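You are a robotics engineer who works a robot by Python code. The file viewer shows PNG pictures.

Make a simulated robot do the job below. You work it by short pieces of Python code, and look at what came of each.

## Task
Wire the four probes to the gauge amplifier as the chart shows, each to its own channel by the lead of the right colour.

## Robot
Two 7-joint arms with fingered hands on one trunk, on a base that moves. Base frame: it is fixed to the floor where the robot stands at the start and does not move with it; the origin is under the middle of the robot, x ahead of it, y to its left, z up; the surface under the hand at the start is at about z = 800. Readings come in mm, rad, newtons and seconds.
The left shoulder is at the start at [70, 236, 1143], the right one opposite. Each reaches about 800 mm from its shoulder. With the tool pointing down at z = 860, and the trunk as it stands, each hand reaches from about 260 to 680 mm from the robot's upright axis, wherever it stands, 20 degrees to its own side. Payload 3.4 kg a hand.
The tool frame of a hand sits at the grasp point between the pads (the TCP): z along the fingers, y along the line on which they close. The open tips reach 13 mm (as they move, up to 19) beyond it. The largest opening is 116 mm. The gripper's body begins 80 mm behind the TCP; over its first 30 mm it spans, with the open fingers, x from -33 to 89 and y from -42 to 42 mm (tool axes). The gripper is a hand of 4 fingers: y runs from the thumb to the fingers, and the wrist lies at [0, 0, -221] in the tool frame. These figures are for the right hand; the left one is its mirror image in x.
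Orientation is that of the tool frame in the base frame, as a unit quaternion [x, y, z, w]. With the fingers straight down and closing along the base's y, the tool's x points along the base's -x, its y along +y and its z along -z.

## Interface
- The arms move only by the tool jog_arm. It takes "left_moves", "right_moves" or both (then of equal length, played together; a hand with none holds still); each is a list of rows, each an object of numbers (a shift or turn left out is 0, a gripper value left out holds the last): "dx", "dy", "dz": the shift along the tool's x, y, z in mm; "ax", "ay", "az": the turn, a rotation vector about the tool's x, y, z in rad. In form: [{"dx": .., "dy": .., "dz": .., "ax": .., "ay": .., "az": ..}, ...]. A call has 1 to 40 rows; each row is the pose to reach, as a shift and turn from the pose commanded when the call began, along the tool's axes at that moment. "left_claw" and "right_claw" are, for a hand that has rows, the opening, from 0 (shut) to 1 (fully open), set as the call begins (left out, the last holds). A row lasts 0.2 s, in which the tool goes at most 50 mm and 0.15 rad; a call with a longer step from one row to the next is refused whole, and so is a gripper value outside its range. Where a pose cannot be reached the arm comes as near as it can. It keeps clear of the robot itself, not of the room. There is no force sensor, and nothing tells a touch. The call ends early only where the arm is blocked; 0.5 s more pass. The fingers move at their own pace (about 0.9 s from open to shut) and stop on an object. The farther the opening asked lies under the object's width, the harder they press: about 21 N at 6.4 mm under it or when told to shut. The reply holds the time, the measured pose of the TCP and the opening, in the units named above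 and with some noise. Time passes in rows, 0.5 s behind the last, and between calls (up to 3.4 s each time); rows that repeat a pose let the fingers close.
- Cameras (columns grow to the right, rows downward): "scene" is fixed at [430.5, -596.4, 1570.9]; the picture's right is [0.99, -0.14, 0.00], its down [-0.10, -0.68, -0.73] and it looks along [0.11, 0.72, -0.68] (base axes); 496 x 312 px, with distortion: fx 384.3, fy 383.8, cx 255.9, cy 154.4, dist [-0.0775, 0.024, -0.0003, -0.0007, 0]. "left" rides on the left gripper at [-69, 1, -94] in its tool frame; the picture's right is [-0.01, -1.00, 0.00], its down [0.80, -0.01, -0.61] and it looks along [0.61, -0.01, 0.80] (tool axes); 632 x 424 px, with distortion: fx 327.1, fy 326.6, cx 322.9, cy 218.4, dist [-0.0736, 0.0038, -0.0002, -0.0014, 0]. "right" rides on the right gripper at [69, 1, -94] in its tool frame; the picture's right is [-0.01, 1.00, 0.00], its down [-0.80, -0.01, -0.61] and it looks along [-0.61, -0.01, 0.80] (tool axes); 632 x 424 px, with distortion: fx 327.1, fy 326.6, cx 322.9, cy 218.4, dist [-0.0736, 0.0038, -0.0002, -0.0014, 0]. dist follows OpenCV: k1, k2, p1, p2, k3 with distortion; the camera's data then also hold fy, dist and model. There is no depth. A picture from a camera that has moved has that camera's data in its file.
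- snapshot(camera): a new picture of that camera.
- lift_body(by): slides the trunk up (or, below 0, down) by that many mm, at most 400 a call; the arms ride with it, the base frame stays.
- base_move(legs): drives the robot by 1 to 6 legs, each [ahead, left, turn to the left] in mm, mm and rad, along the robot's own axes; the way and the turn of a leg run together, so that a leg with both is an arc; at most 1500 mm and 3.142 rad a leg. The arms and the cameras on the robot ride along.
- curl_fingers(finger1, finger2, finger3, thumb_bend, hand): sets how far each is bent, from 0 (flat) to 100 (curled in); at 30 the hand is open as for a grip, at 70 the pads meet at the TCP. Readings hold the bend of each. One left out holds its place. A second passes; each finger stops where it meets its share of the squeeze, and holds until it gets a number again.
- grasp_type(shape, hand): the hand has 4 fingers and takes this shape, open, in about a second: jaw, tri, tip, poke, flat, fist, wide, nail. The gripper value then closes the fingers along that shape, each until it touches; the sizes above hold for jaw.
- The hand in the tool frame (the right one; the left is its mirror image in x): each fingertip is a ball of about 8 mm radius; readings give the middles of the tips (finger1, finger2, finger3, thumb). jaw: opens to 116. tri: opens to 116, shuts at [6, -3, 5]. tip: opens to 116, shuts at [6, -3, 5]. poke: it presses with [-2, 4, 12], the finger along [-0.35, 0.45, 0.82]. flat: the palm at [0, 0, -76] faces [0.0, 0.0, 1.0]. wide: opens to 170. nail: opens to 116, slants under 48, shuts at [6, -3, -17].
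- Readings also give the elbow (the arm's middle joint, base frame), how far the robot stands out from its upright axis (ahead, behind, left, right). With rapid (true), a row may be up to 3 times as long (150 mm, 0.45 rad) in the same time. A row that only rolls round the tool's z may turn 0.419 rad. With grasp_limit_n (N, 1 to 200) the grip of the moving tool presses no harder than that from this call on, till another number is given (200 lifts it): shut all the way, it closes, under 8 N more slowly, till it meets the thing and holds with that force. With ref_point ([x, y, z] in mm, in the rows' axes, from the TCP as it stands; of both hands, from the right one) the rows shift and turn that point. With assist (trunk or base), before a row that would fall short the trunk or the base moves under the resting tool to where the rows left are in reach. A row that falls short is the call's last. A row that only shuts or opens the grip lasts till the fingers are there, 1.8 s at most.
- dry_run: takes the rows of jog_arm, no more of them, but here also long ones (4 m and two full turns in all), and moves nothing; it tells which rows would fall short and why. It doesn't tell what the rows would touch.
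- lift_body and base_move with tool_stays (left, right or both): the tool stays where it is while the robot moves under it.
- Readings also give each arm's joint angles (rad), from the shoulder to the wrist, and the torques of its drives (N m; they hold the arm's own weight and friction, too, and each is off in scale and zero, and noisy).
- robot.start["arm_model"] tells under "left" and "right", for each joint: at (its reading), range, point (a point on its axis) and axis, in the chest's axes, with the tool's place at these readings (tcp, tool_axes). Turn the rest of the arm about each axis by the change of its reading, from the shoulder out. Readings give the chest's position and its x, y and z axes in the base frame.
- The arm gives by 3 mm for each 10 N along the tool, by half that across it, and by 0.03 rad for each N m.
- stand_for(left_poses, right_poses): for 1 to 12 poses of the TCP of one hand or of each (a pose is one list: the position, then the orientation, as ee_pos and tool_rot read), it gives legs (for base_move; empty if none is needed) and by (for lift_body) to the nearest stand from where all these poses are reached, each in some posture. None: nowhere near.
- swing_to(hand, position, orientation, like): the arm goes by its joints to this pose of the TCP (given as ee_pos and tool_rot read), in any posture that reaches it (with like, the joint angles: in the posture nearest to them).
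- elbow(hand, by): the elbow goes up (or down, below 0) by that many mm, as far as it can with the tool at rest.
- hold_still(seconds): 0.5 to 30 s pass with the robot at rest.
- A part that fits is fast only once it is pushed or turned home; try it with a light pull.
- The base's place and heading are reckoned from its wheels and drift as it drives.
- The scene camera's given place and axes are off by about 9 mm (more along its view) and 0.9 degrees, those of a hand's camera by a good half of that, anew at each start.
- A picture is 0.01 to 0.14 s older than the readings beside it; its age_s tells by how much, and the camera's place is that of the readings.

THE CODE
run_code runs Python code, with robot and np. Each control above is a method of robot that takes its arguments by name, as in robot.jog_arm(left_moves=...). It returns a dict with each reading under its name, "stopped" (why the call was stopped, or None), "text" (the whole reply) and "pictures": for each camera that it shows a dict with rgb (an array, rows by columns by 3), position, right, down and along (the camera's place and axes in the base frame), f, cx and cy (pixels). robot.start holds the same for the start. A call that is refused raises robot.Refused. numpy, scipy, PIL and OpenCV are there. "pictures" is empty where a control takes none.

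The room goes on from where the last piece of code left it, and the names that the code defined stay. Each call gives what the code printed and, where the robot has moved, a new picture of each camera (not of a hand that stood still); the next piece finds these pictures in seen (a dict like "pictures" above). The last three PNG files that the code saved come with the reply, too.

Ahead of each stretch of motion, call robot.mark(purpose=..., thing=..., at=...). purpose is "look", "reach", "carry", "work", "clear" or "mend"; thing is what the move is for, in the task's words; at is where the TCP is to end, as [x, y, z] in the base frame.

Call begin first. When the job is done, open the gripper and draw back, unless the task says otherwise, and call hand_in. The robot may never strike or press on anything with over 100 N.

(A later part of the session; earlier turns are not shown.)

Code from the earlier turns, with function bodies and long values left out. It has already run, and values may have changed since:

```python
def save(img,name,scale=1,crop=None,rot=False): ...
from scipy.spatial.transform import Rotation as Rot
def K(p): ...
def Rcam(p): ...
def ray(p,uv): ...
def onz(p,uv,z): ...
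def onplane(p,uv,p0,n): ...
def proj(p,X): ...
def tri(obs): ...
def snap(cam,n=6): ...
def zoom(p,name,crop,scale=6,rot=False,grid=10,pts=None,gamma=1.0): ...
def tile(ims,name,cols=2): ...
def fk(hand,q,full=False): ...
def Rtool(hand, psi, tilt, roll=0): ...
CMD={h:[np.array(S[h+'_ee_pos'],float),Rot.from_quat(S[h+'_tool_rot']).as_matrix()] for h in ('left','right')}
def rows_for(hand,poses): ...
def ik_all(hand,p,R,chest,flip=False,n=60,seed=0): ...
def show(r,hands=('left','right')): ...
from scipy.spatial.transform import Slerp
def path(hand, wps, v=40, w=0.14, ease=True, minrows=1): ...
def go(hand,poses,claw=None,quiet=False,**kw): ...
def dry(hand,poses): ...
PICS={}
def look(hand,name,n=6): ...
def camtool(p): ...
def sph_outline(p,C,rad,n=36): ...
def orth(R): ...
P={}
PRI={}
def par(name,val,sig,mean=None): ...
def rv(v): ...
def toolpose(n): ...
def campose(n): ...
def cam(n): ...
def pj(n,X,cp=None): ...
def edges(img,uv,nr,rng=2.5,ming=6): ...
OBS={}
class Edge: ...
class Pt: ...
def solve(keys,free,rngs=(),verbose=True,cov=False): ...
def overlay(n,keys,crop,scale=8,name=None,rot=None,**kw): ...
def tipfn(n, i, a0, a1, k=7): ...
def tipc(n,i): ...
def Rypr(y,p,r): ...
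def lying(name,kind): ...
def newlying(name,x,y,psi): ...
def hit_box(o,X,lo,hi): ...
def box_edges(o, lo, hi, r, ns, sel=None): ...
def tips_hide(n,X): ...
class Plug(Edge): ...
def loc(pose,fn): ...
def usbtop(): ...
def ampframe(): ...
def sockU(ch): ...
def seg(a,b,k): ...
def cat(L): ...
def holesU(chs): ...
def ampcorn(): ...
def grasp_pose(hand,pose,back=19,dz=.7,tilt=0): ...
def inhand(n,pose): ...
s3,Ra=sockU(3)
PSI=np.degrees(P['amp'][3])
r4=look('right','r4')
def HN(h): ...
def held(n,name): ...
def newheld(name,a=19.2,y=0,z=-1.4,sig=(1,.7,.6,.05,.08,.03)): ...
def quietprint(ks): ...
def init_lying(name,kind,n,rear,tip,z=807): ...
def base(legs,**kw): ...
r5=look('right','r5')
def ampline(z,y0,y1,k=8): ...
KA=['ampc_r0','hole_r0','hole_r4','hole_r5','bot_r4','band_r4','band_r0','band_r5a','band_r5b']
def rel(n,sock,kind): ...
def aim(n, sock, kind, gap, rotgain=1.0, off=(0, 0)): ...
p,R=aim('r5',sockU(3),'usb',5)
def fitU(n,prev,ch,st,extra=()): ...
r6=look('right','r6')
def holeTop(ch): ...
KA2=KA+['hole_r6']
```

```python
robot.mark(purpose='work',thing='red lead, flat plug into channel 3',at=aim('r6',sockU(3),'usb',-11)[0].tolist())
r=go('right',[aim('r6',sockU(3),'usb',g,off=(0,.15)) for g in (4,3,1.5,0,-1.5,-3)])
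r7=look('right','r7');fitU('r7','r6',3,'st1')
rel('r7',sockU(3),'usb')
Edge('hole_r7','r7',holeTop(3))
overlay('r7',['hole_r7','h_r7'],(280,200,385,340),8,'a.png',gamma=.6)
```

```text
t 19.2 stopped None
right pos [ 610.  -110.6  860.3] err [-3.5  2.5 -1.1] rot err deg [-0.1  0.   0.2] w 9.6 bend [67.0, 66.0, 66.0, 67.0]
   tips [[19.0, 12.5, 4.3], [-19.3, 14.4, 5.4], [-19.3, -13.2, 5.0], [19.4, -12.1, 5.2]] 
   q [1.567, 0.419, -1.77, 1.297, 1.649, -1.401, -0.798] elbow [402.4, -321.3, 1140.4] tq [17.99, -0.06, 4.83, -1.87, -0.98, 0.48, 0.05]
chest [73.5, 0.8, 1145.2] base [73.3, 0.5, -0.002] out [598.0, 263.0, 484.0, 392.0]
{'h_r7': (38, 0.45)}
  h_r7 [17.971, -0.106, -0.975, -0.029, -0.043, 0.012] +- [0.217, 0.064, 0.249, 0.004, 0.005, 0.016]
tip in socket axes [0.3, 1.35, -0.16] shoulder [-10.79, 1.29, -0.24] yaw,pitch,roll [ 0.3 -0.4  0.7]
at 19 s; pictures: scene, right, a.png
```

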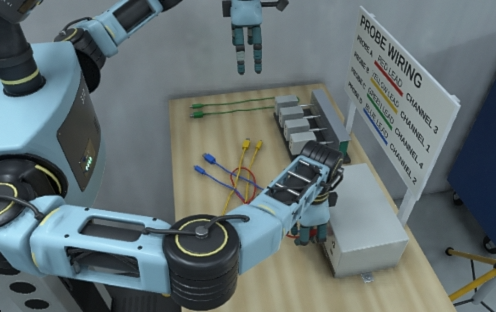

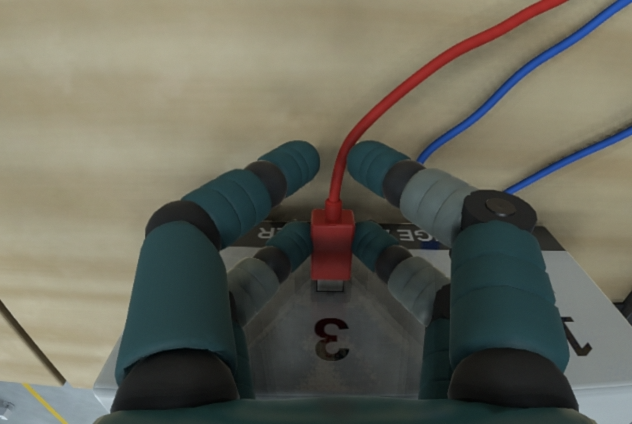

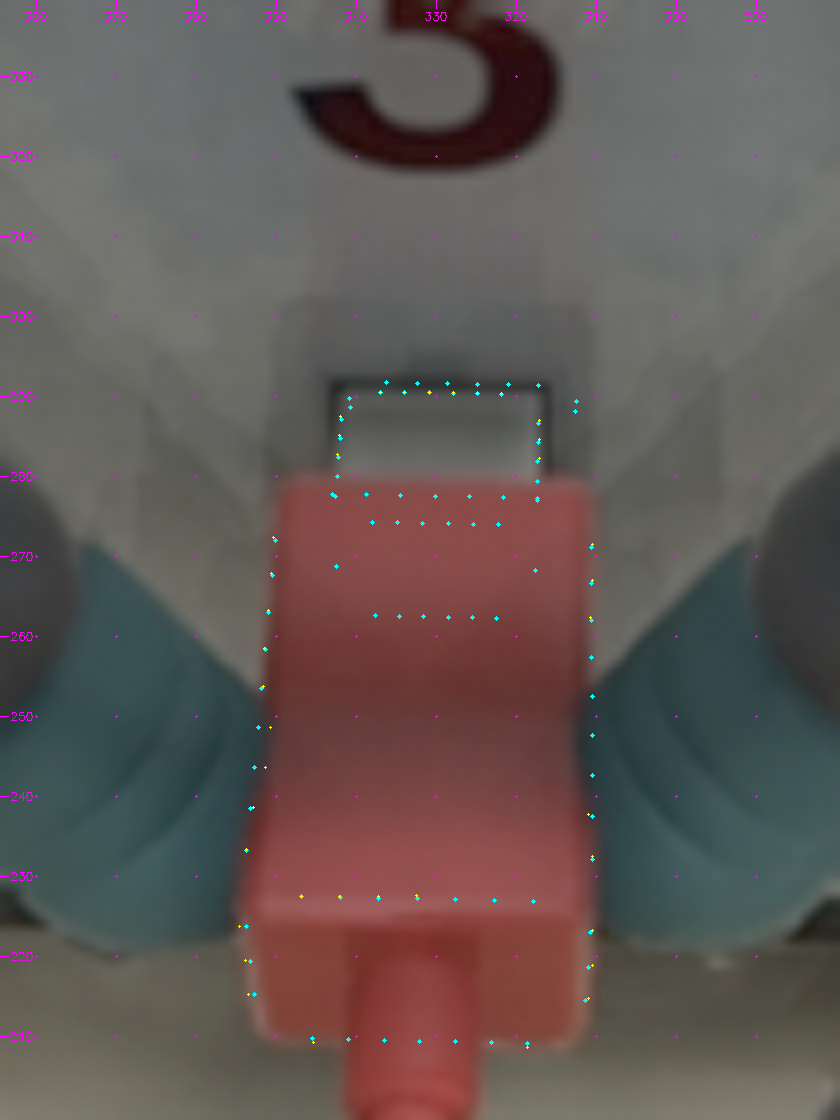

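```python
P['h_r7'][4]=-.14
OBS['h_r7'].mask=lambda uv:uv[:,1]<283
solve(['h_r7'],['h_r7'],(2.5,1.5))
OBS['hole_r7'].measure(4)
Pt('hp7','r7',lambda:(lambda t,R:t+np.array([[0,P['ampd'][1]/2,P['ampd'][2]/2],[0,-P['ampd'][1]/2,P['ampd'][2]/2]])@R.T)(*sockU(3)),[(343.3,292.2),(315.6,292.2)],.4)
solve(['hp7'],['pose_r7'],verbose=2)
rel('r7',sockU(3),'usb')
tile([overlay('r7',['hp7','h_r7'],(305,200,360,305),10,gamma=.6,grid=5),zoom(r7,None,(305,265,355,305),16,rot=True,gamma=.5,grid=5)],'a.png')
def wrench(hand,ra,rb):
    q=np.array(rb[hand+'_joint angles']);pos,Rt,Pj,A=fk(hand,q,True)
    J=np.array([np.cross(A[i],pos-Pj[i])/1000 for i in range(7)]);dt=np.array(rb[hand+'_joint torques'])-np.array(ra[hand+'_joint torques'])
    w=np.array([1,1,1,1.5,6,6,6.]);return np.linalg.lstsq(J*w[:,None],dt*w,rcond=None)[0]
print('force by the hand',wrench('right',r6['r'],r7['r']))
```

```text
{'h_r7': (37, 0.56)}
  h_r7 [18.025, -0.165, -0.896, -0.035, -0.14, -0.011] +- [0.194, 0.069, 0.256, 0.005, 0.008, 0.016]
{'hp7': (4, 0.39)}
  pose_r7 [-0.143, -1.119, -0.197, 0.0, 0.0, -0.001] +- [0.382, 0.191, 0.351, 0.002, 0.002, 0.002]
tip in socket axes [0.07, -0.07, 2.53] shoulder [-10.95, -0.05, 1.38] yaw,pitch,roll [-0.1 -5.9 -0.7]
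force by the hand [ 4.4 -0.3  1.3]
at 19 s; pictures: a.png
```

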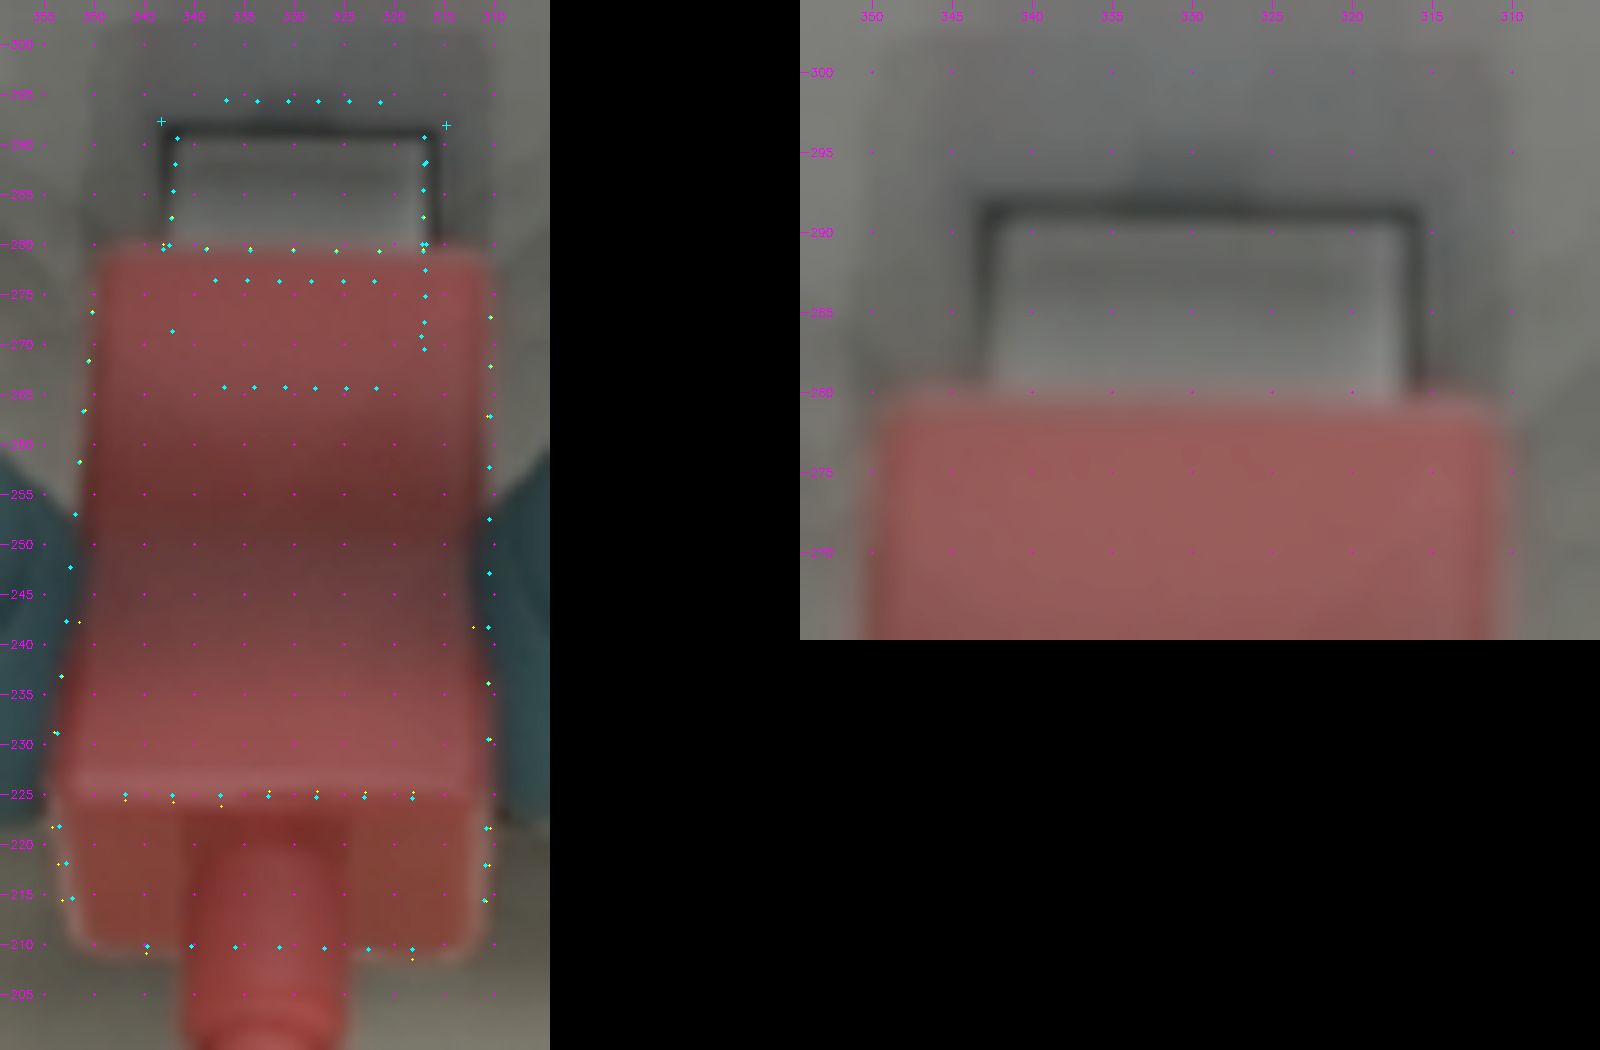

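```python
KA3=['hole_r0','hole_r4','hole_r5','hole_r6','band_r4','band_r0','band_r5a','band_r5b','hp7']
solve(KA3,['amp','ampd','band','pose_r0','pose_r4','pose_r5','pose_r6','pose_r7','st1'],verbose=2)
rel('r6',sockU(3),'usb');rel('r7',sockU(3),'usb')
print(onplane(cam('r4'),(330,309.6),sockU(3)[0],sockU(3)[1][:,0]))
zoom(r4,'a.png',(240,295,425,340),7,rot=True,gamma=.5)
```

```text
{'hole_r0': (48, 0.08), 'hole_r4': (24, 0.13), 'hole_r5': (12, 0.16), 'hole_r6': (10, 0.16), 'band_r4': (8, 0.23), 'band_r0': (12, 0.2), 'band_r5a': (3, 0.11), 'band_r5b': (3, 0.28), 'hp7': (4, 0.33)}
  amp [653.823, -82.153, 856.522, 0.06] +- [1.628, 0.605, 1.171, 0.003]
  ampd [52.113, 13.343, 9.263, 115.0, 50.0, 150.0] +- [0.302, 0.174, 0.157, 5.0, 10.0, 10.0]
  band [-27.153] +- [0.249]
  pose_r0 [-0.079, 0.284, -0.012, 0.002, 0.001, 0.001] +- [0.472, 0.455, 0.496, 0.002, 0.002, 0.002]
  pose_r4 [0.075, -0.289, -0.399, -0.002, 0.001, 0.0] +- [0.472, 0.453, 0.466, 0.002, 0.002, 0.002]
  pose_r5 [-0.073, 0.327, 0.276, 0.001, 0.0, 0.0] +- [0.435, 0.336, 0.393, 0.002, 0.002, 0.002]
  pose_r6 [0.24, 0.425, 0.285, -0.0, -0.0, 0.001] +- [0.428, 0.325, 0.397, 0.002, 0.002, 0.002]
  pose_r7 [-0.16, -0.746, -0.154, 0.0, 0.0, -0.001] +- [0.428, 0.328, 0.408, 0.002, 0.002, 0.002]
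  st1 [0.477, 0.382, 0.407, -0.001, -0.0, -0.003] +- [1.528, 1.056, 0.468, 0.002, 0.002, 0.006]
tip in socket axes [-3.23, 0.67, -0.19] shoulder [-14.31, 0.74, -0.36] yaw,pitch,roll [-0.3 -0.9 -0.3]
tip in socket axes [1.99, -0.05, 0.76] shoulder [-9.04, -0.02, -0.39] yaw,pitch,roll [-0.2 -6.  -0.7]
[ 655.3 -107.4  804.5]
at 19 s; pictures: a.png
```

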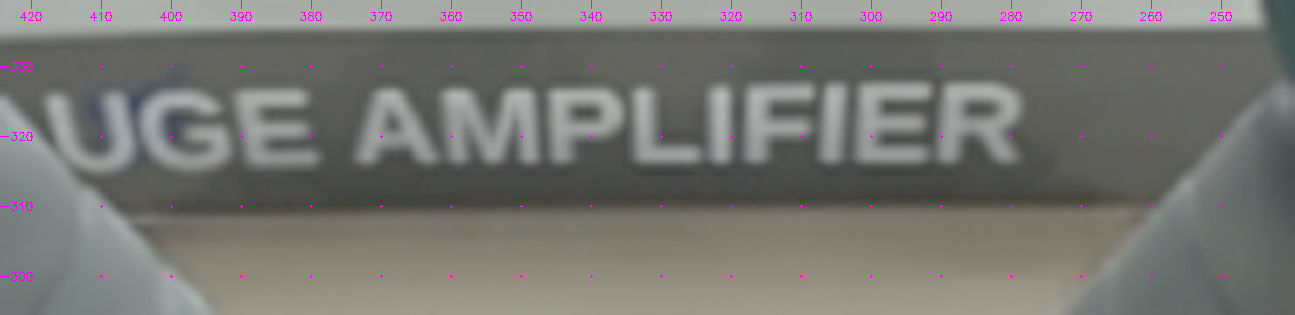

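```python
p,R=CMD['right'];ex=Ra[:,0]
r=go('right',[(p+[0,0,1.5]-ex*.5,R),(p+[0,0,2.8]-ex*.5,R),(p+[0,0,2.8]+ex*1,R),(p+[0,0,2.8]+ex*2.5,R),(p+[0,0,2.8]+ex*4,R)])
r8=look('right','r8');print('force',wrench('right',r6['r'],r8['r']))
def fitU(n,prev,ch,st,pitch=None,vmax=999):
    PICS[n]['st']=st;newheld('h_'+n);P['h_'+n]=P['h_'+prev].copy();PRI['h_'+n][0][:3]=P['h_'+prev][:3];PRI['h_'+n][1][:3]=[.8,.5,.3];PRI['h_'+n][1][4]=.2
    if pitch is not None: P['h_'+n][4]=pitch
    Plug('h_'+n,n,'usb',held(n,'h_'+n),mask=lambda uv:uv[:,1]<vmax);solve(['h_'+n],['h_'+n],(4,2.5,1.5))
fitU('r8','r7',3,'st1',-.08,283);rel('r8',sockU(3),'usb');Edge('hole_r8','r8',holeTop(3))
overlay('r8',['hole_r8','h_r8'],(280,200,385,340),8,'a.png',gamma=.6)
```

```text
t 21.3 stopped None
right pos [ 613.4 -112.4  863.1] err [-4.1  0.4 -1.1] rot err deg [-0.1  0.2  0.2] w 9.6 bend [67.0, 66.0, 66.0, 67.0]
   tips [[19.0, 12.5, 4.3], [-19.3, 14.4, 5.4], [-19.3, -13.2, 5.0], [19.4, -12.1, 5.2]] 
   q [1.567, 0.408, -1.763, 1.271, 1.655, -1.412, -0.815] elbow [401.9, -318.8, 1140.2] tq [18.16, 2.44, 4.57, -2.46, -1.66, 0.69, -0.06]
chest [73.3, 0.9, 1145.2] base [73.3, 0.5, -0.002] out [603.0, 263.0, 484.0, 390.0]
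force [ 7.2 -2.   0.1]
{'h_r8': (36, 0.46)}
  h_r8 [17.102, 0.307, -0.815, -0.023, -0.083, -0.003] +- [0.212, 0.069, 0.255, 0.005, 0.007, 0.015]
tip in socket axes [4.58, -0.47, 1.93] shoulder [-6.49, -0.57, 1.45] yaw,pitch,roll [ 0.6 -2.5 -0.2]
at 22 s; pictures: scene, right, a.png
```

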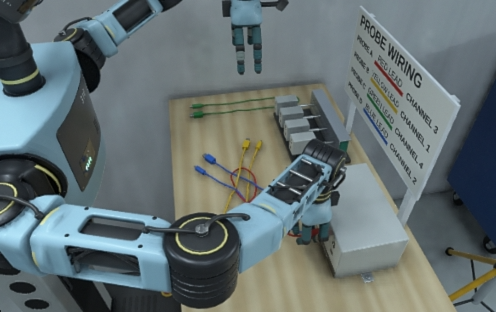

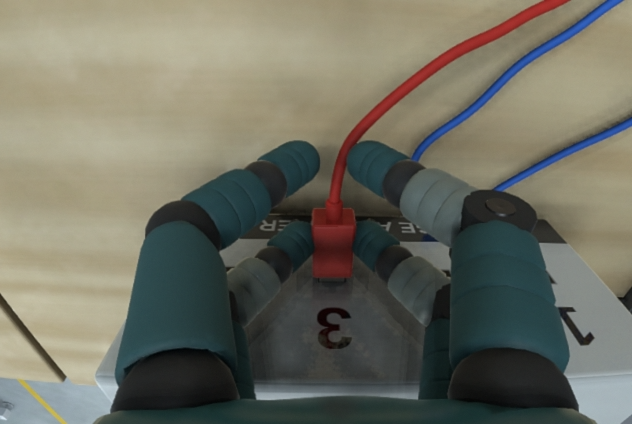

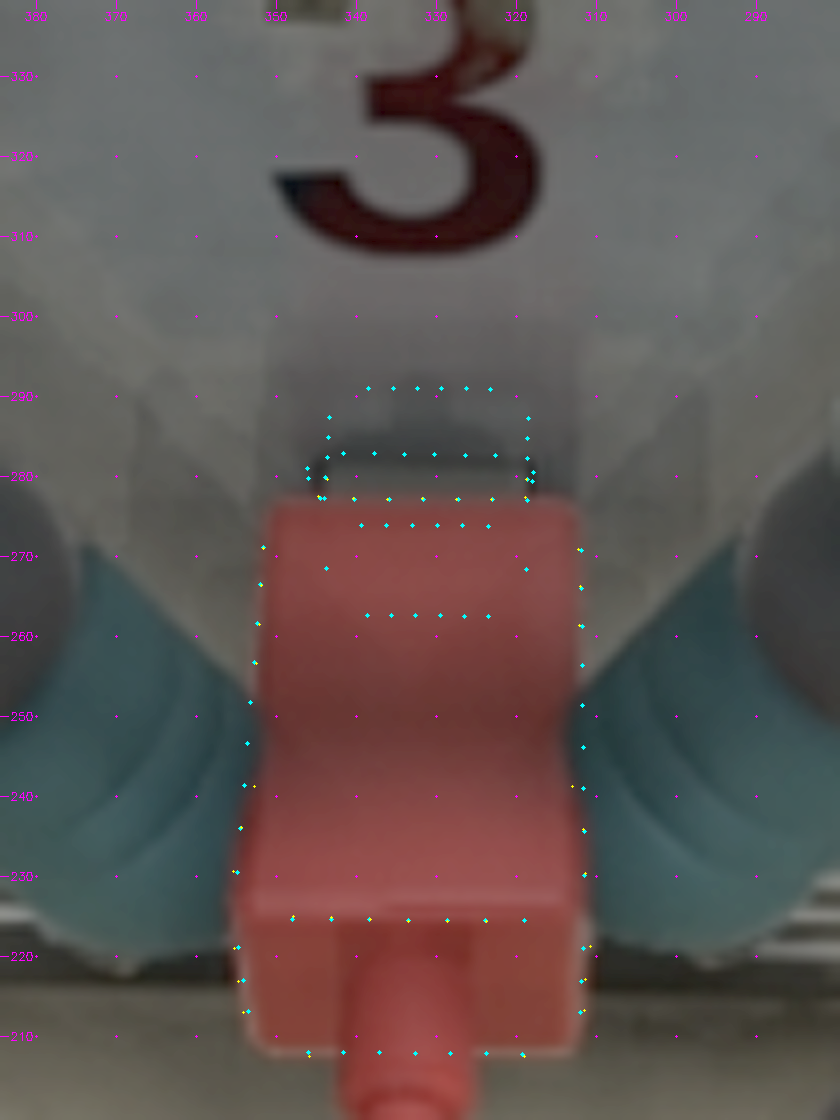

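```python
def about_pinch(hand,p,R,Rnew):
    o=np.array([-19 if hand=='right' else 19,0,5.]);return p+R@o-Rnew@o,Rnew
p,R=CMD['right'];Rn=Rtool('right',PSI+1.0,0)
sl=Slerp([0,1],Rot.from_matrix([R,Rn]))
ps=[about_pinch('right',p+ex*d+[0,0,.5*f],R,sl(f).as_matrix()) for d,f in ((0,0),(1,.3),(2.5,.6),(4,1),(5.5,1),(7,1),(8,1))]
r=go('right',ps,claw=0.0)
r9=look('right','r9');print('force',wrench('right',r6['r'],r9['r']))
fitU('r9','r8',3,'st1',None,283);rel('r9',sockU(3),'usb');Edge('hole_r9','r9',holeTop(3))
overlay('r9',['hole_r9','h_r9'],(280,180,385,330),8,'a.png',gamma=.6)
```

```text
t 27.2 stopped None
right pos [ 619.7 -110.1  862.1] err [-5.5  2.  -2. ] rot err deg [-0.   0.3  0.1] w 0.0 bend [70.0, 65.0, 67.0, 70.0]
   tips [[19.0, 7.4, 6.1], [-19.4, 15.3, 5.1], [-19.5, -12.7, 4.2], [19.2, -2.3, 3.6]] 
   q [1.566, 0.407, -1.763, 1.271, 1.627, -1.388, -0.791] elbow [403.9, -316.8, 1137.2] tq [19.84, 1.72, 5.95, -2.18, -1.93, 1.03, 0.06]
chest [73.3, 0.7, 1145.2] base [73.3, 0.4, -0.002] out [601.0, 263.0, 484.0, 389.0]
force [ 9.  -1.2  2.7]
{'h_r9': (25, 0.4)}
  h_r9 [16.48, 0.812, -0.818, -0.015, 0.165, 0.001] +- [0.339, 0.079, 0.247, 0.007, 0.006, 0.017]
tip in socket axes [10.03, 1.41, -4.34] shoulder [-0.89, 1.39, -2.45] yaw,pitch,roll [ 0.1  9.8 -0. ]
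at 27 s; pictures: scene, right, a.png
```

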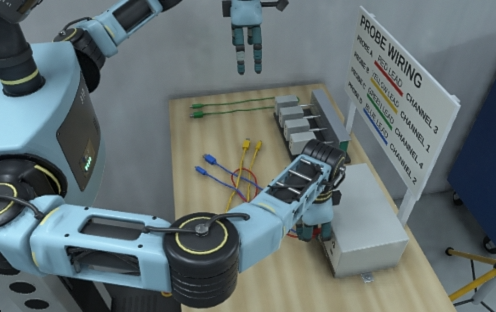

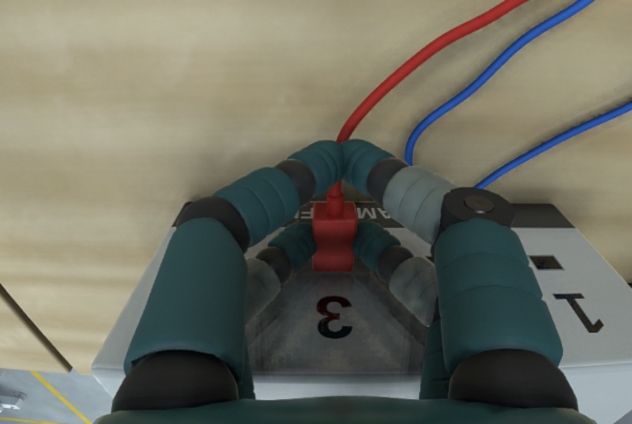

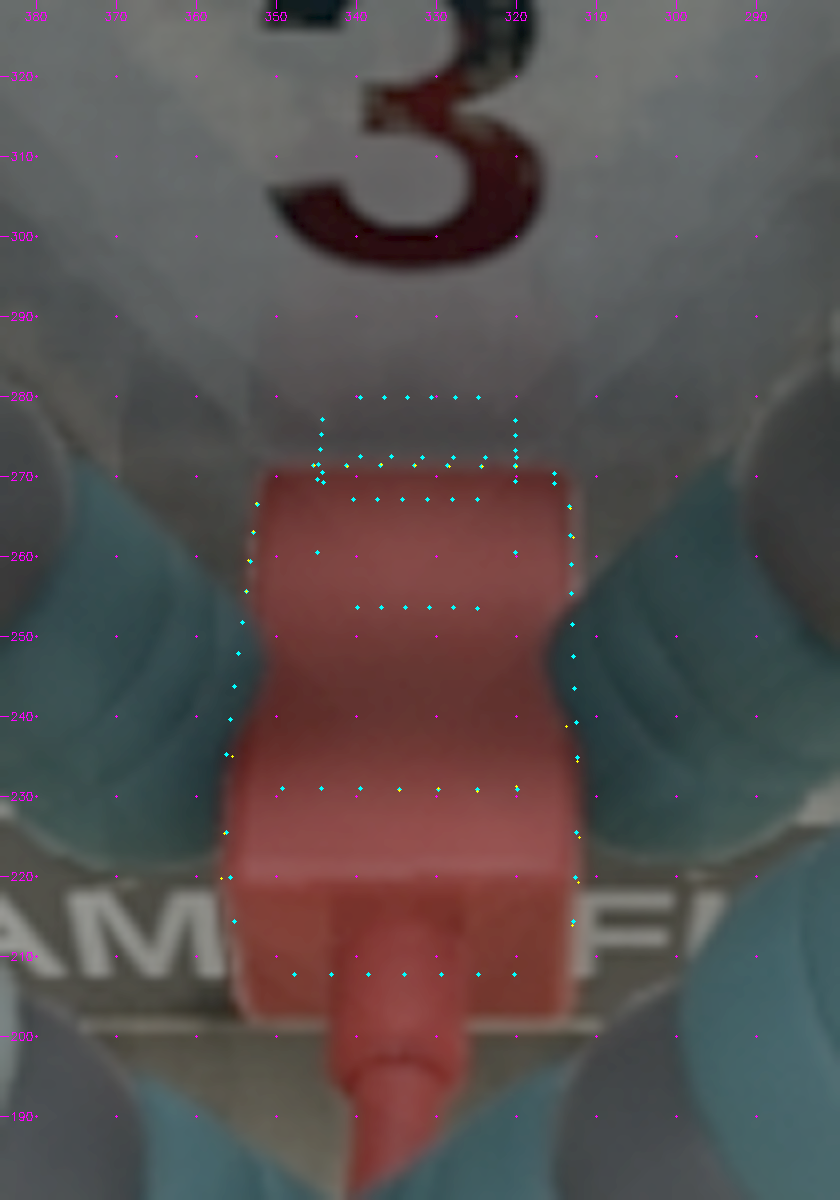

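```python
def usb_init(n,u,vf,vr,vb):
    def f():
        L,W,H,l,w,h,r=P['usb'];return [[-.25,0,H/2-.25],[-L+.25,0,H/2-.25],[-L+.25,0,-H/2+.25]]
    Pt('ui',n,loc(held(n,'h_'+n),f),[(u[0],vf),(u[1],vr),(u[1],vb)],.4);PRI['h_'+n][1][0]=4;solve(['ui'],['h_'+n],verbose=False);solve(['h_'+n],['h_'+n],(1.5,1.5))
usb_init('r9',(332.5,334.7),271.2,219.3,202.2)
# the digit 3 as a landmark
par('d3',[0,22],[2,5])
def d3(): t,R=sockU(3);return t+R@np.array([0,*P['d3']])
def bottom_of_digit(n,u,v):
    uv,ok=edges(PICS[n]['rgb'],np.array([[u-1.,v],[u,v],[u+1.,v]]),np.array([[0,1.]]*3),2.5);return uv[:,1].mean()
KD=[]
for n,u,v in (('r5',340.5,337),('r6',328.5,322),('r7',330.5,318),('r8',333,307.7),('r9',333.3,296)):
    v=bottom_of_digit(n,u,v);Pt('d3'+n,n,d3,[(u,v)],.4);KD.append('d3'+n)
solve(KA3+KD,['amp','ampd','band','d3','pose_r0','pose_r4','pose_r5','pose_r6','pose_r7','pose_r8','pose_r9','st1'],verbose=2)
for n in ('r6','r7','r8','r9'): rel(n,sockU(3),'usb')
tile([overlay('r9',['hole_r9','h_r9'],(295,190,375,305),8,gamma=.6),zoom(snap('scene',10),None,(285,210,345,260),14,grid=0)],'a.png')
```

```text
{'h_r9': (33, 0.49)}
  h_r9 [14.008, 0.713, -0.791, -0.024, -0.03, -0.013] +- [0.24, 0.092, 0.26, 0.007, 0.007, 0.016]
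{'hole_r0': (48, 0.08), 'hole_r4': (24, 0.14), 'hole_r5': (12, 0.13), 'hole_r6': (10, 0.17), 'band_r4': (8, 0.24), 'band_r0': (12, 0.2), 'band_r5a': (3, 0.13), 'band_r5b': (3, 0.31), 'hp7': (4, 0.33), 'd3r5': (2, 0.2), 'd3r6': (2, 0.23), 'd3r7': (2, 0.06), 'd3r8': (2, 0.07), 'd3r9': (2, 0.2)}
  amp [653.583, -82.192, 856.677, 0.06] +- [1.599, 0.602, 1.15, 0.003]
  ampd [52.072, 13.318, 9.225, 115.0, 50.0, 150.0] +- [0.297, 0.171, 0.154, 5.0, 10.0, 10.0]
  band [-27.103] +- [0.243]
  d3 [0.325, 19.208] +- [0.139, 0.242]
  pose_r0 [-0.093, 0.283, -0.039, 0.002, 0.001, 0.001] +- [0.472, 0.455, 0.495, 0.002, 0.002, 0.002]
  pose_r4 [0.086, -0.286, -0.388, -0.002, 0.0, 0.0] +- [0.471, 0.453, 0.465, 0.002, 0.002, 0.002]
  pose_r5 [-0.194, 0.432, 0.265, 0.001, 0.001, 0.001] +- [0.425, 0.291, 0.372, 0.002, 0.002, 0.002]
  pose_r6 [0.152, 0.582, 0.098, -0.0, -0.0, 0.001] +- [0.414, 0.272, 0.365, 0.002, 0.002, 0.002]
  pose_r7 [-0.279, -0.618, -0.297, 0.0, 0.0, -0.001] +- [0.411, 0.27, 0.37, 0.002, 0.002, 0.002]
  pose_r8 [-0.138, 0.31, -0.12, -0.0, 0.0, 0.0] +- [0.424, 0.286, 0.385, 0.002, 0.002, 0.002]
  pose_r9 [0.469, -0.703, 0.476, 0.0, -0.0, -0.001] +- [0.424, 0.284, 0.384, 0.002, 0.002, 0.002]
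  st1 [0.647, 0.25, 0.423, -0.001, -0.0, -0.003] +- [1.51, 1.044, 0.467, 0.002, 0.002, 0.006]
tip in socket axes [-2.91, 0.7, -0.51] shoulder [-13.99, 0.76, -0.69] yaw,pitch,roll [-0.3 -0.9 -0.4]
tip in socket axes [2.27, -0.05, 0.47] shoulder [-8.75, -0.02, -0.67] yaw,pitch,roll [-0.2 -5.9 -0.7]
tip in socket axes [4.86, -0.28, 1.67] shoulder [-6.21, -0.39, 1.18] yaw,pitch,roll [ 0.6 -2.5 -0.2]
tip in socket axes [8.94, 0.17, 1.32] shoulder [-2.14, 0.26, 1.05] yaw,pitch,roll [-0.4 -1.4 -0.8]
at 27 s; pictures: a.png
```

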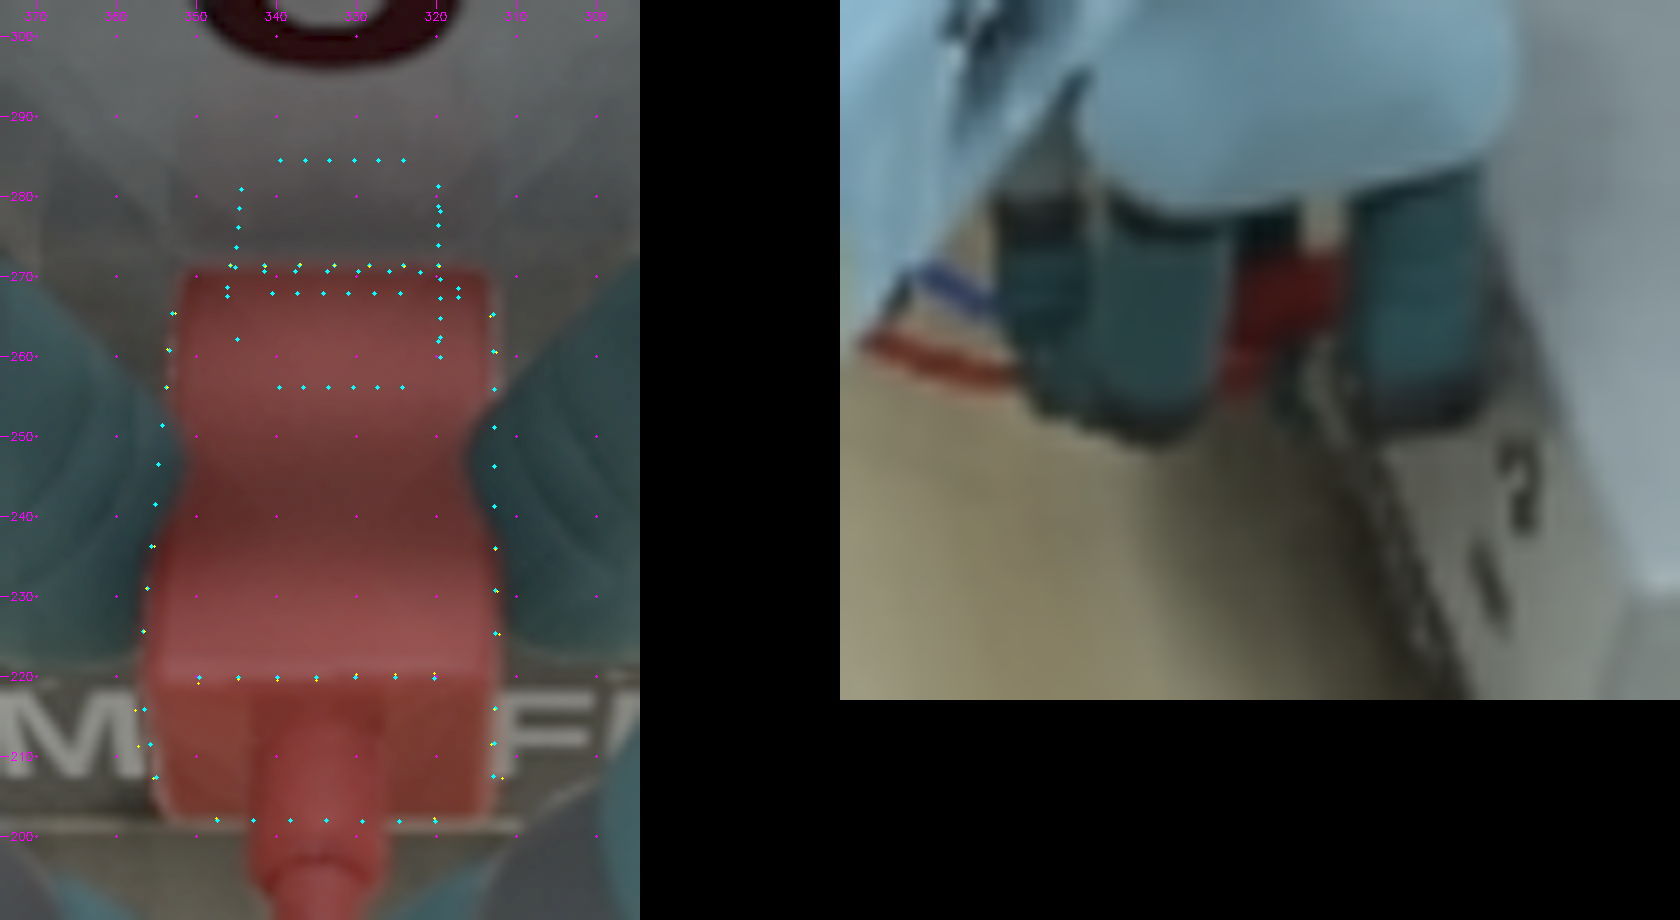

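```python
p,R=CMD['right'];ey=Ra[:,1]
robot.mark(purpose='work',thing='press the red flat plug home in channel 3',at=(p-ex*24).tolist())
r=go('right',[(p-ex*4.5,R)],quiet=True)
pb=p-ex*(4+25)+[0,0,-.7]+ey*.5
r=go('right',[(p-ex*5,R),(p-ex*8,R),(p-ex*16,R),(p-ex*24,R),(pb,R)],claw=0.2)
r10=look('right','r10');r10['st']='st1'
Plug('seat10','r10','usb',lambda:sockU(3))
overlay('r10',['seat10'],(280,200,385,360),7,'a.png',gamma=.6)
```

```text
t 30.3 stopped None
right pos [ 594.  -113.4  862.6] err [-2.2 -0.1 -0.8] rot err deg [ 0.  -0.1 -0.1] w 22.8 bend [62.0, 62.0, 62.0, 62.0]
   tips [[18.2, 20.7, 5.4], [-18.9, 19.6, 4.7], [-19.0, -20.0, 4.5], [18.4, -19.0, 4.3]] 
   q [1.592, 0.492, -1.789, 1.457, 1.609, -1.361, -0.688] elbow [395.7, -342.9, 1145.9] tq [14.97, -0.04, 4.82, -0.83, 0.06, -0.1, -0.02]
chest [75.2, 0.1, 1147.4] base [73.3, 0.5, -0.002] out [572.0, 263.0, 484.0, 411.0]
at 30 s; pictures: scene, right, a.png
```

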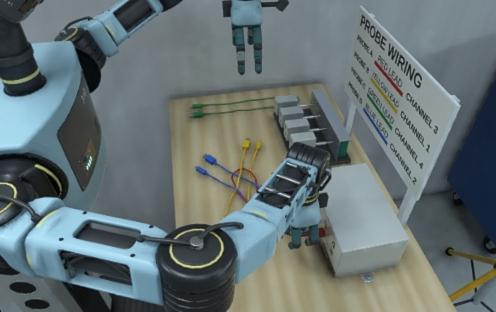

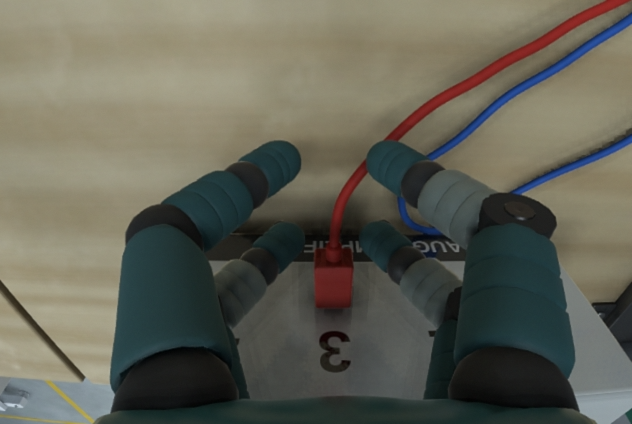

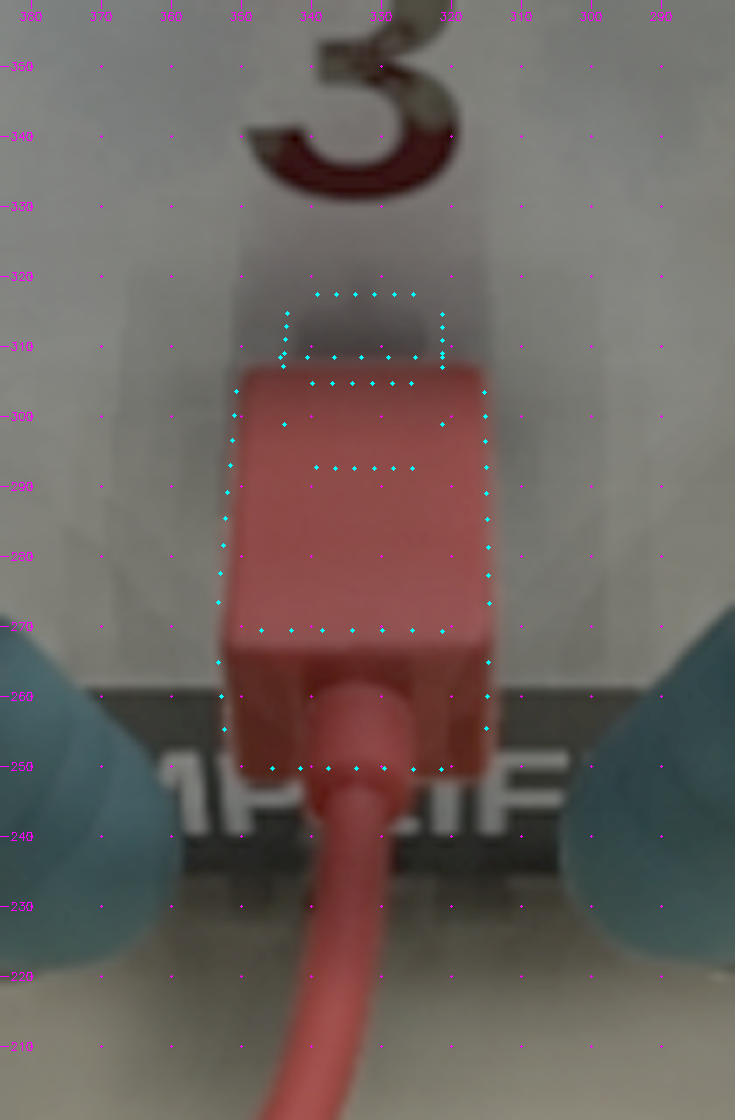

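```python
def seated(name,sock):
    def f():
        s,Rs=sock();v=P[name];return s+Rs@np.array([-v[0],v[1],v[2]]),Rs@Rypr(*v[3:])
    return f
def newseat(name): par(name,[1,0,0,0,0,0],[4,.3,.15,.03,.03,.02])
def seatfit(n,ch,du,dv,dn='d3',dfn=None):
    v=bottom_of_digit(n,du,dv);Pt('d'+n,n,dfn or d3,[(du,v)],.2);solve(['d'+n],['pose_'+n],verbose=False)
    newseat('s_'+n);Plug('s_'+n,n,'usb',seated('s_'+n,lambda:sockU(ch)),mask=lambda uv:uv[:,1]<dv-22);solve(['s_'+n],['s_'+n],(3,1.5))
seatfit('r10',3,333.7,331)
t,R_=toolpose('r10');s,Rs=sockU(3);print('pinch in socket axes',Rs.T@(t+R_@[-19,0,5]-s))
p,R=CMD['right']
r=go('right',[(p,R)]*3+[(p+ex*d,R) for d in (2,4,6,8,9)],claw=0.04)
r11=look('right','r11');r11['st']='st1';print('force',wrench('right',r10['r'],r11['r']))
zoom(r11,'a.png',(280,200,385,360),7,rot=True,gamma=.6)
```

```text
{'s_r10': (40, 0.39)}
  s_r10 [0.699, -0.048, 0.08, 0.008, -0.023, -0.008] +- [0.262, 0.138, 0.143, 0.006, 0.007, 0.013]
pinch in socket axes [-42.4  -1.2   1.7]
t 32.8 stopped None
right pos [ 599.1 -111.7  862.4] err [-6.1  1.1 -1. ] rot err deg [-0.   0.1 -0.1] w 5.4 bend [69.0, 68.0, 68.0, 68.0]
   tips [[19.4, 9.9, 4.4], [-19.3, 10.7, 5.5], [-19.5, -10.7, 5.4], [18.8, -10.0, 4.3]] 
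   q [1.585, 0.466, -1.782, 1.405, 1.616, -1.368, -0.716] elbow [398.2, -335.7, 1149.9] tq [17.26, -0.26, 5.81, -1.68, -1.15, 0.47, 0.0]
chest [73.3, -0.7, 1147.1] base [73.3, 0.5, -0.002] out [579.0, 263.0, 484.0, 405.0]
force [ 5.6 -0.7  1.4]
at 33 s; pictures: scene, right, a.png
```

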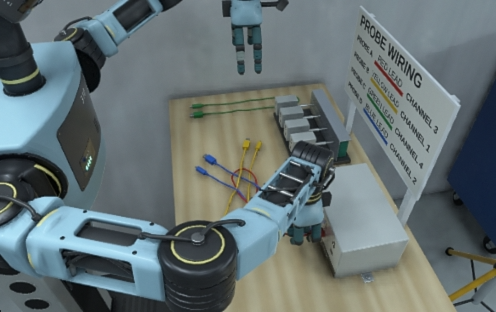

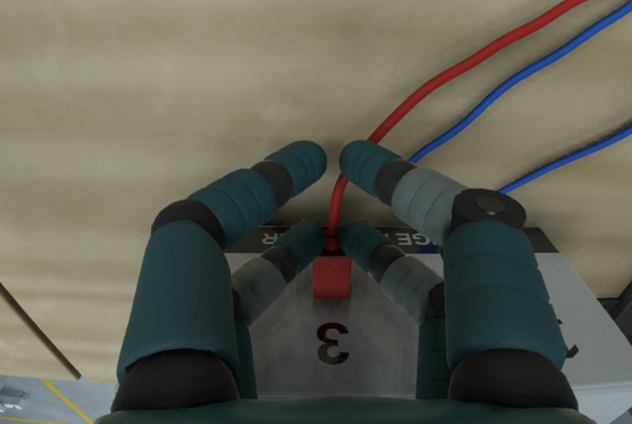

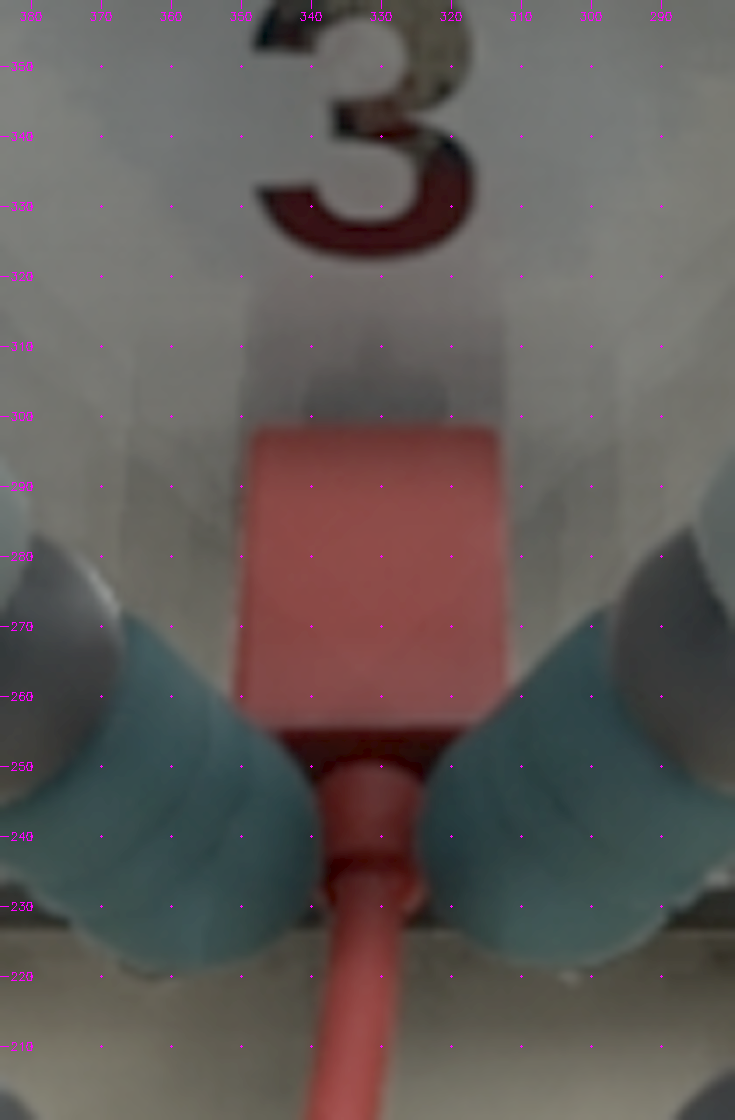

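```python
seatfit('r11',3,331.7,322.7)
p,R=CMD['right']
r=go('right',[(p+ex*d,R) for d in (1.5,3,4.5,5.5)])
r12=look('right','r12');r12['st']='st1';print('force',wrench('right',r10['r'],r12['r']))
zoom(r12,'a.png',(280,200,385,360),7,rot=True,gamma=.6)
```

```text
{'s_r11': (29, 0.11)}
  s_r11 [0.919, 0.051, 0.03, 0.004, -0.034, -0.005] +- [0.261, 0.146, 0.145, 0.008, 0.007, 0.015]
t 33.9 stopped None
right pos [ 601.8 -111.9  862.3] err [-8.9  0.5 -1.1] rot err deg [-0.1  0.1  0. ] w 5.3 bend [69.0, 68.0, 68.0, 68.0]
   tips [[19.4, 9.9, 4.4], [-19.3, 10.7, 5.5], [-19.5, -10.7, 5.4], [18.8, -10.0, 4.3]] 
   q [1.58, 0.449, -1.78, 1.37, 1.621, -1.374, -0.735] elbow [397.4, -330.4, 1142.6] tq [20.33, 0.88, 6.54, -3.32, -3.18, 1.78, -0.08]
chest [70.8, 1.0, 1147.1] base [73.2, 0.4, -0.002] out [582.0, 263.0, 483.0, 401.0]
force [16.2 -1.3  1. ]
at 34 s; pictures: scene, a.png
```

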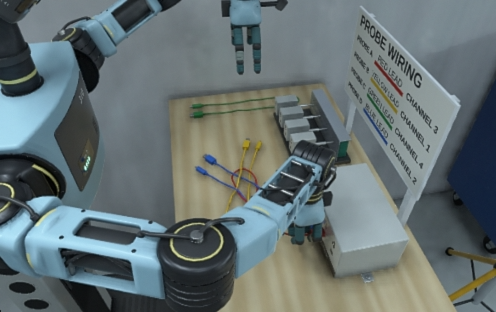

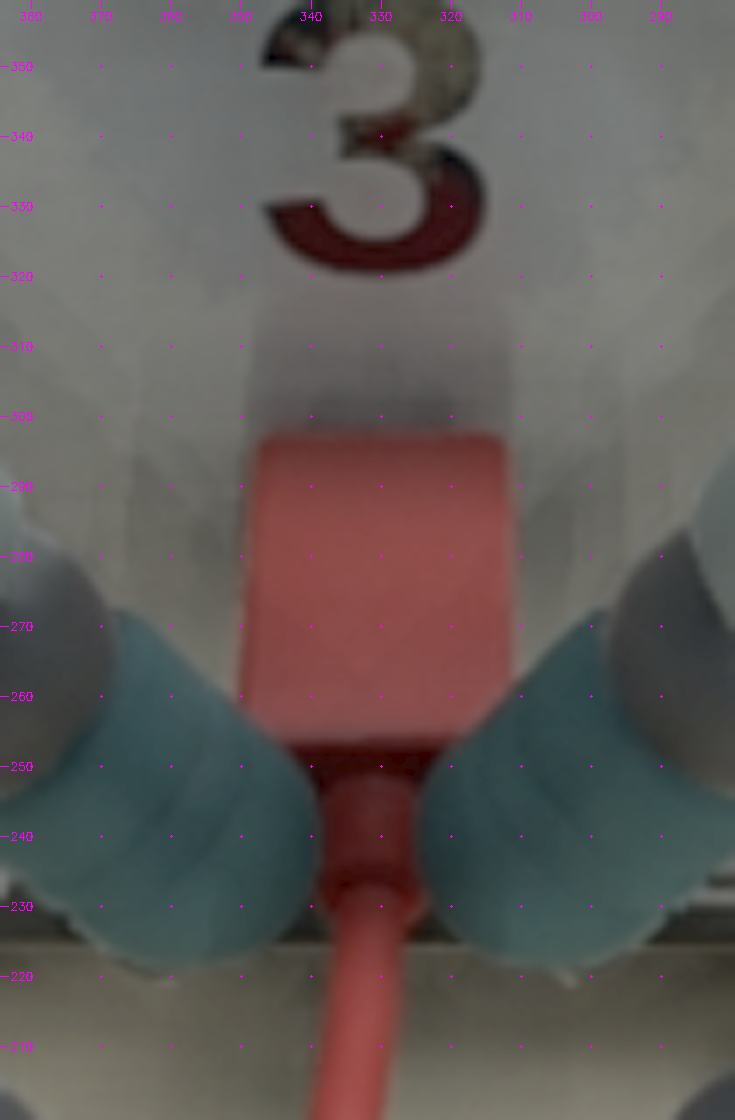

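```python
seatfit('r12',3,330.5,320.5)
p,R=CMD['right']
robot.mark(purpose='work',thing='light pull on the red flat plug',at=(p-ex*13).tolist())
r=go('right',[(p-ex*d,R) for d in (3,6,9,11,12.5)],claw=0.0)
r13=look('right','r13');r13['st']='st1';print('force',wrench('right',r10['r'],r13['r']))
zoom(r13,'a.png',(280,200,385,360),7,rot=True,gamma=.6)
```

```text
{'s_r12': (27, 0.2)}
  s_r12 [-0.076, 0.095, 0.031, 0.002, -0.033, -0.01] +- [0.26, 0.149, 0.146, 0.009, 0.008, 0.016]
t 35.5 stopped None
right pos [ 598.6 -111.   861.7] err [ 0.4  2.2 -1.7] rot err deg [ 0.1 -0.3  0. ] w 0.0 bend [71.0, 70.0, 69.0, 70.0]
   tips [[18.8, 5.2, 6.6], [-19.4, 7.0, 5.1], [-18.9, -8.9, 5.0], [19.4, -4.8, 3.7]] 
   q [1.585, 0.482, -1.778, 1.436, 1.602, -1.367, -0.696] elbow [397.0, -334.3, 1146.5] tq [13.47, -0.19, 3.54, 0.62, 1.18, -0.84, 0.04]
chest [77.5, 0.7, 1147.6] base [73.5, 0.5, -0.002] out [576.0, 263.0, 485.0, 408.0]
force [-6.   0.  -0.2]
at 35 s; pictures: scene, right, a.png
```

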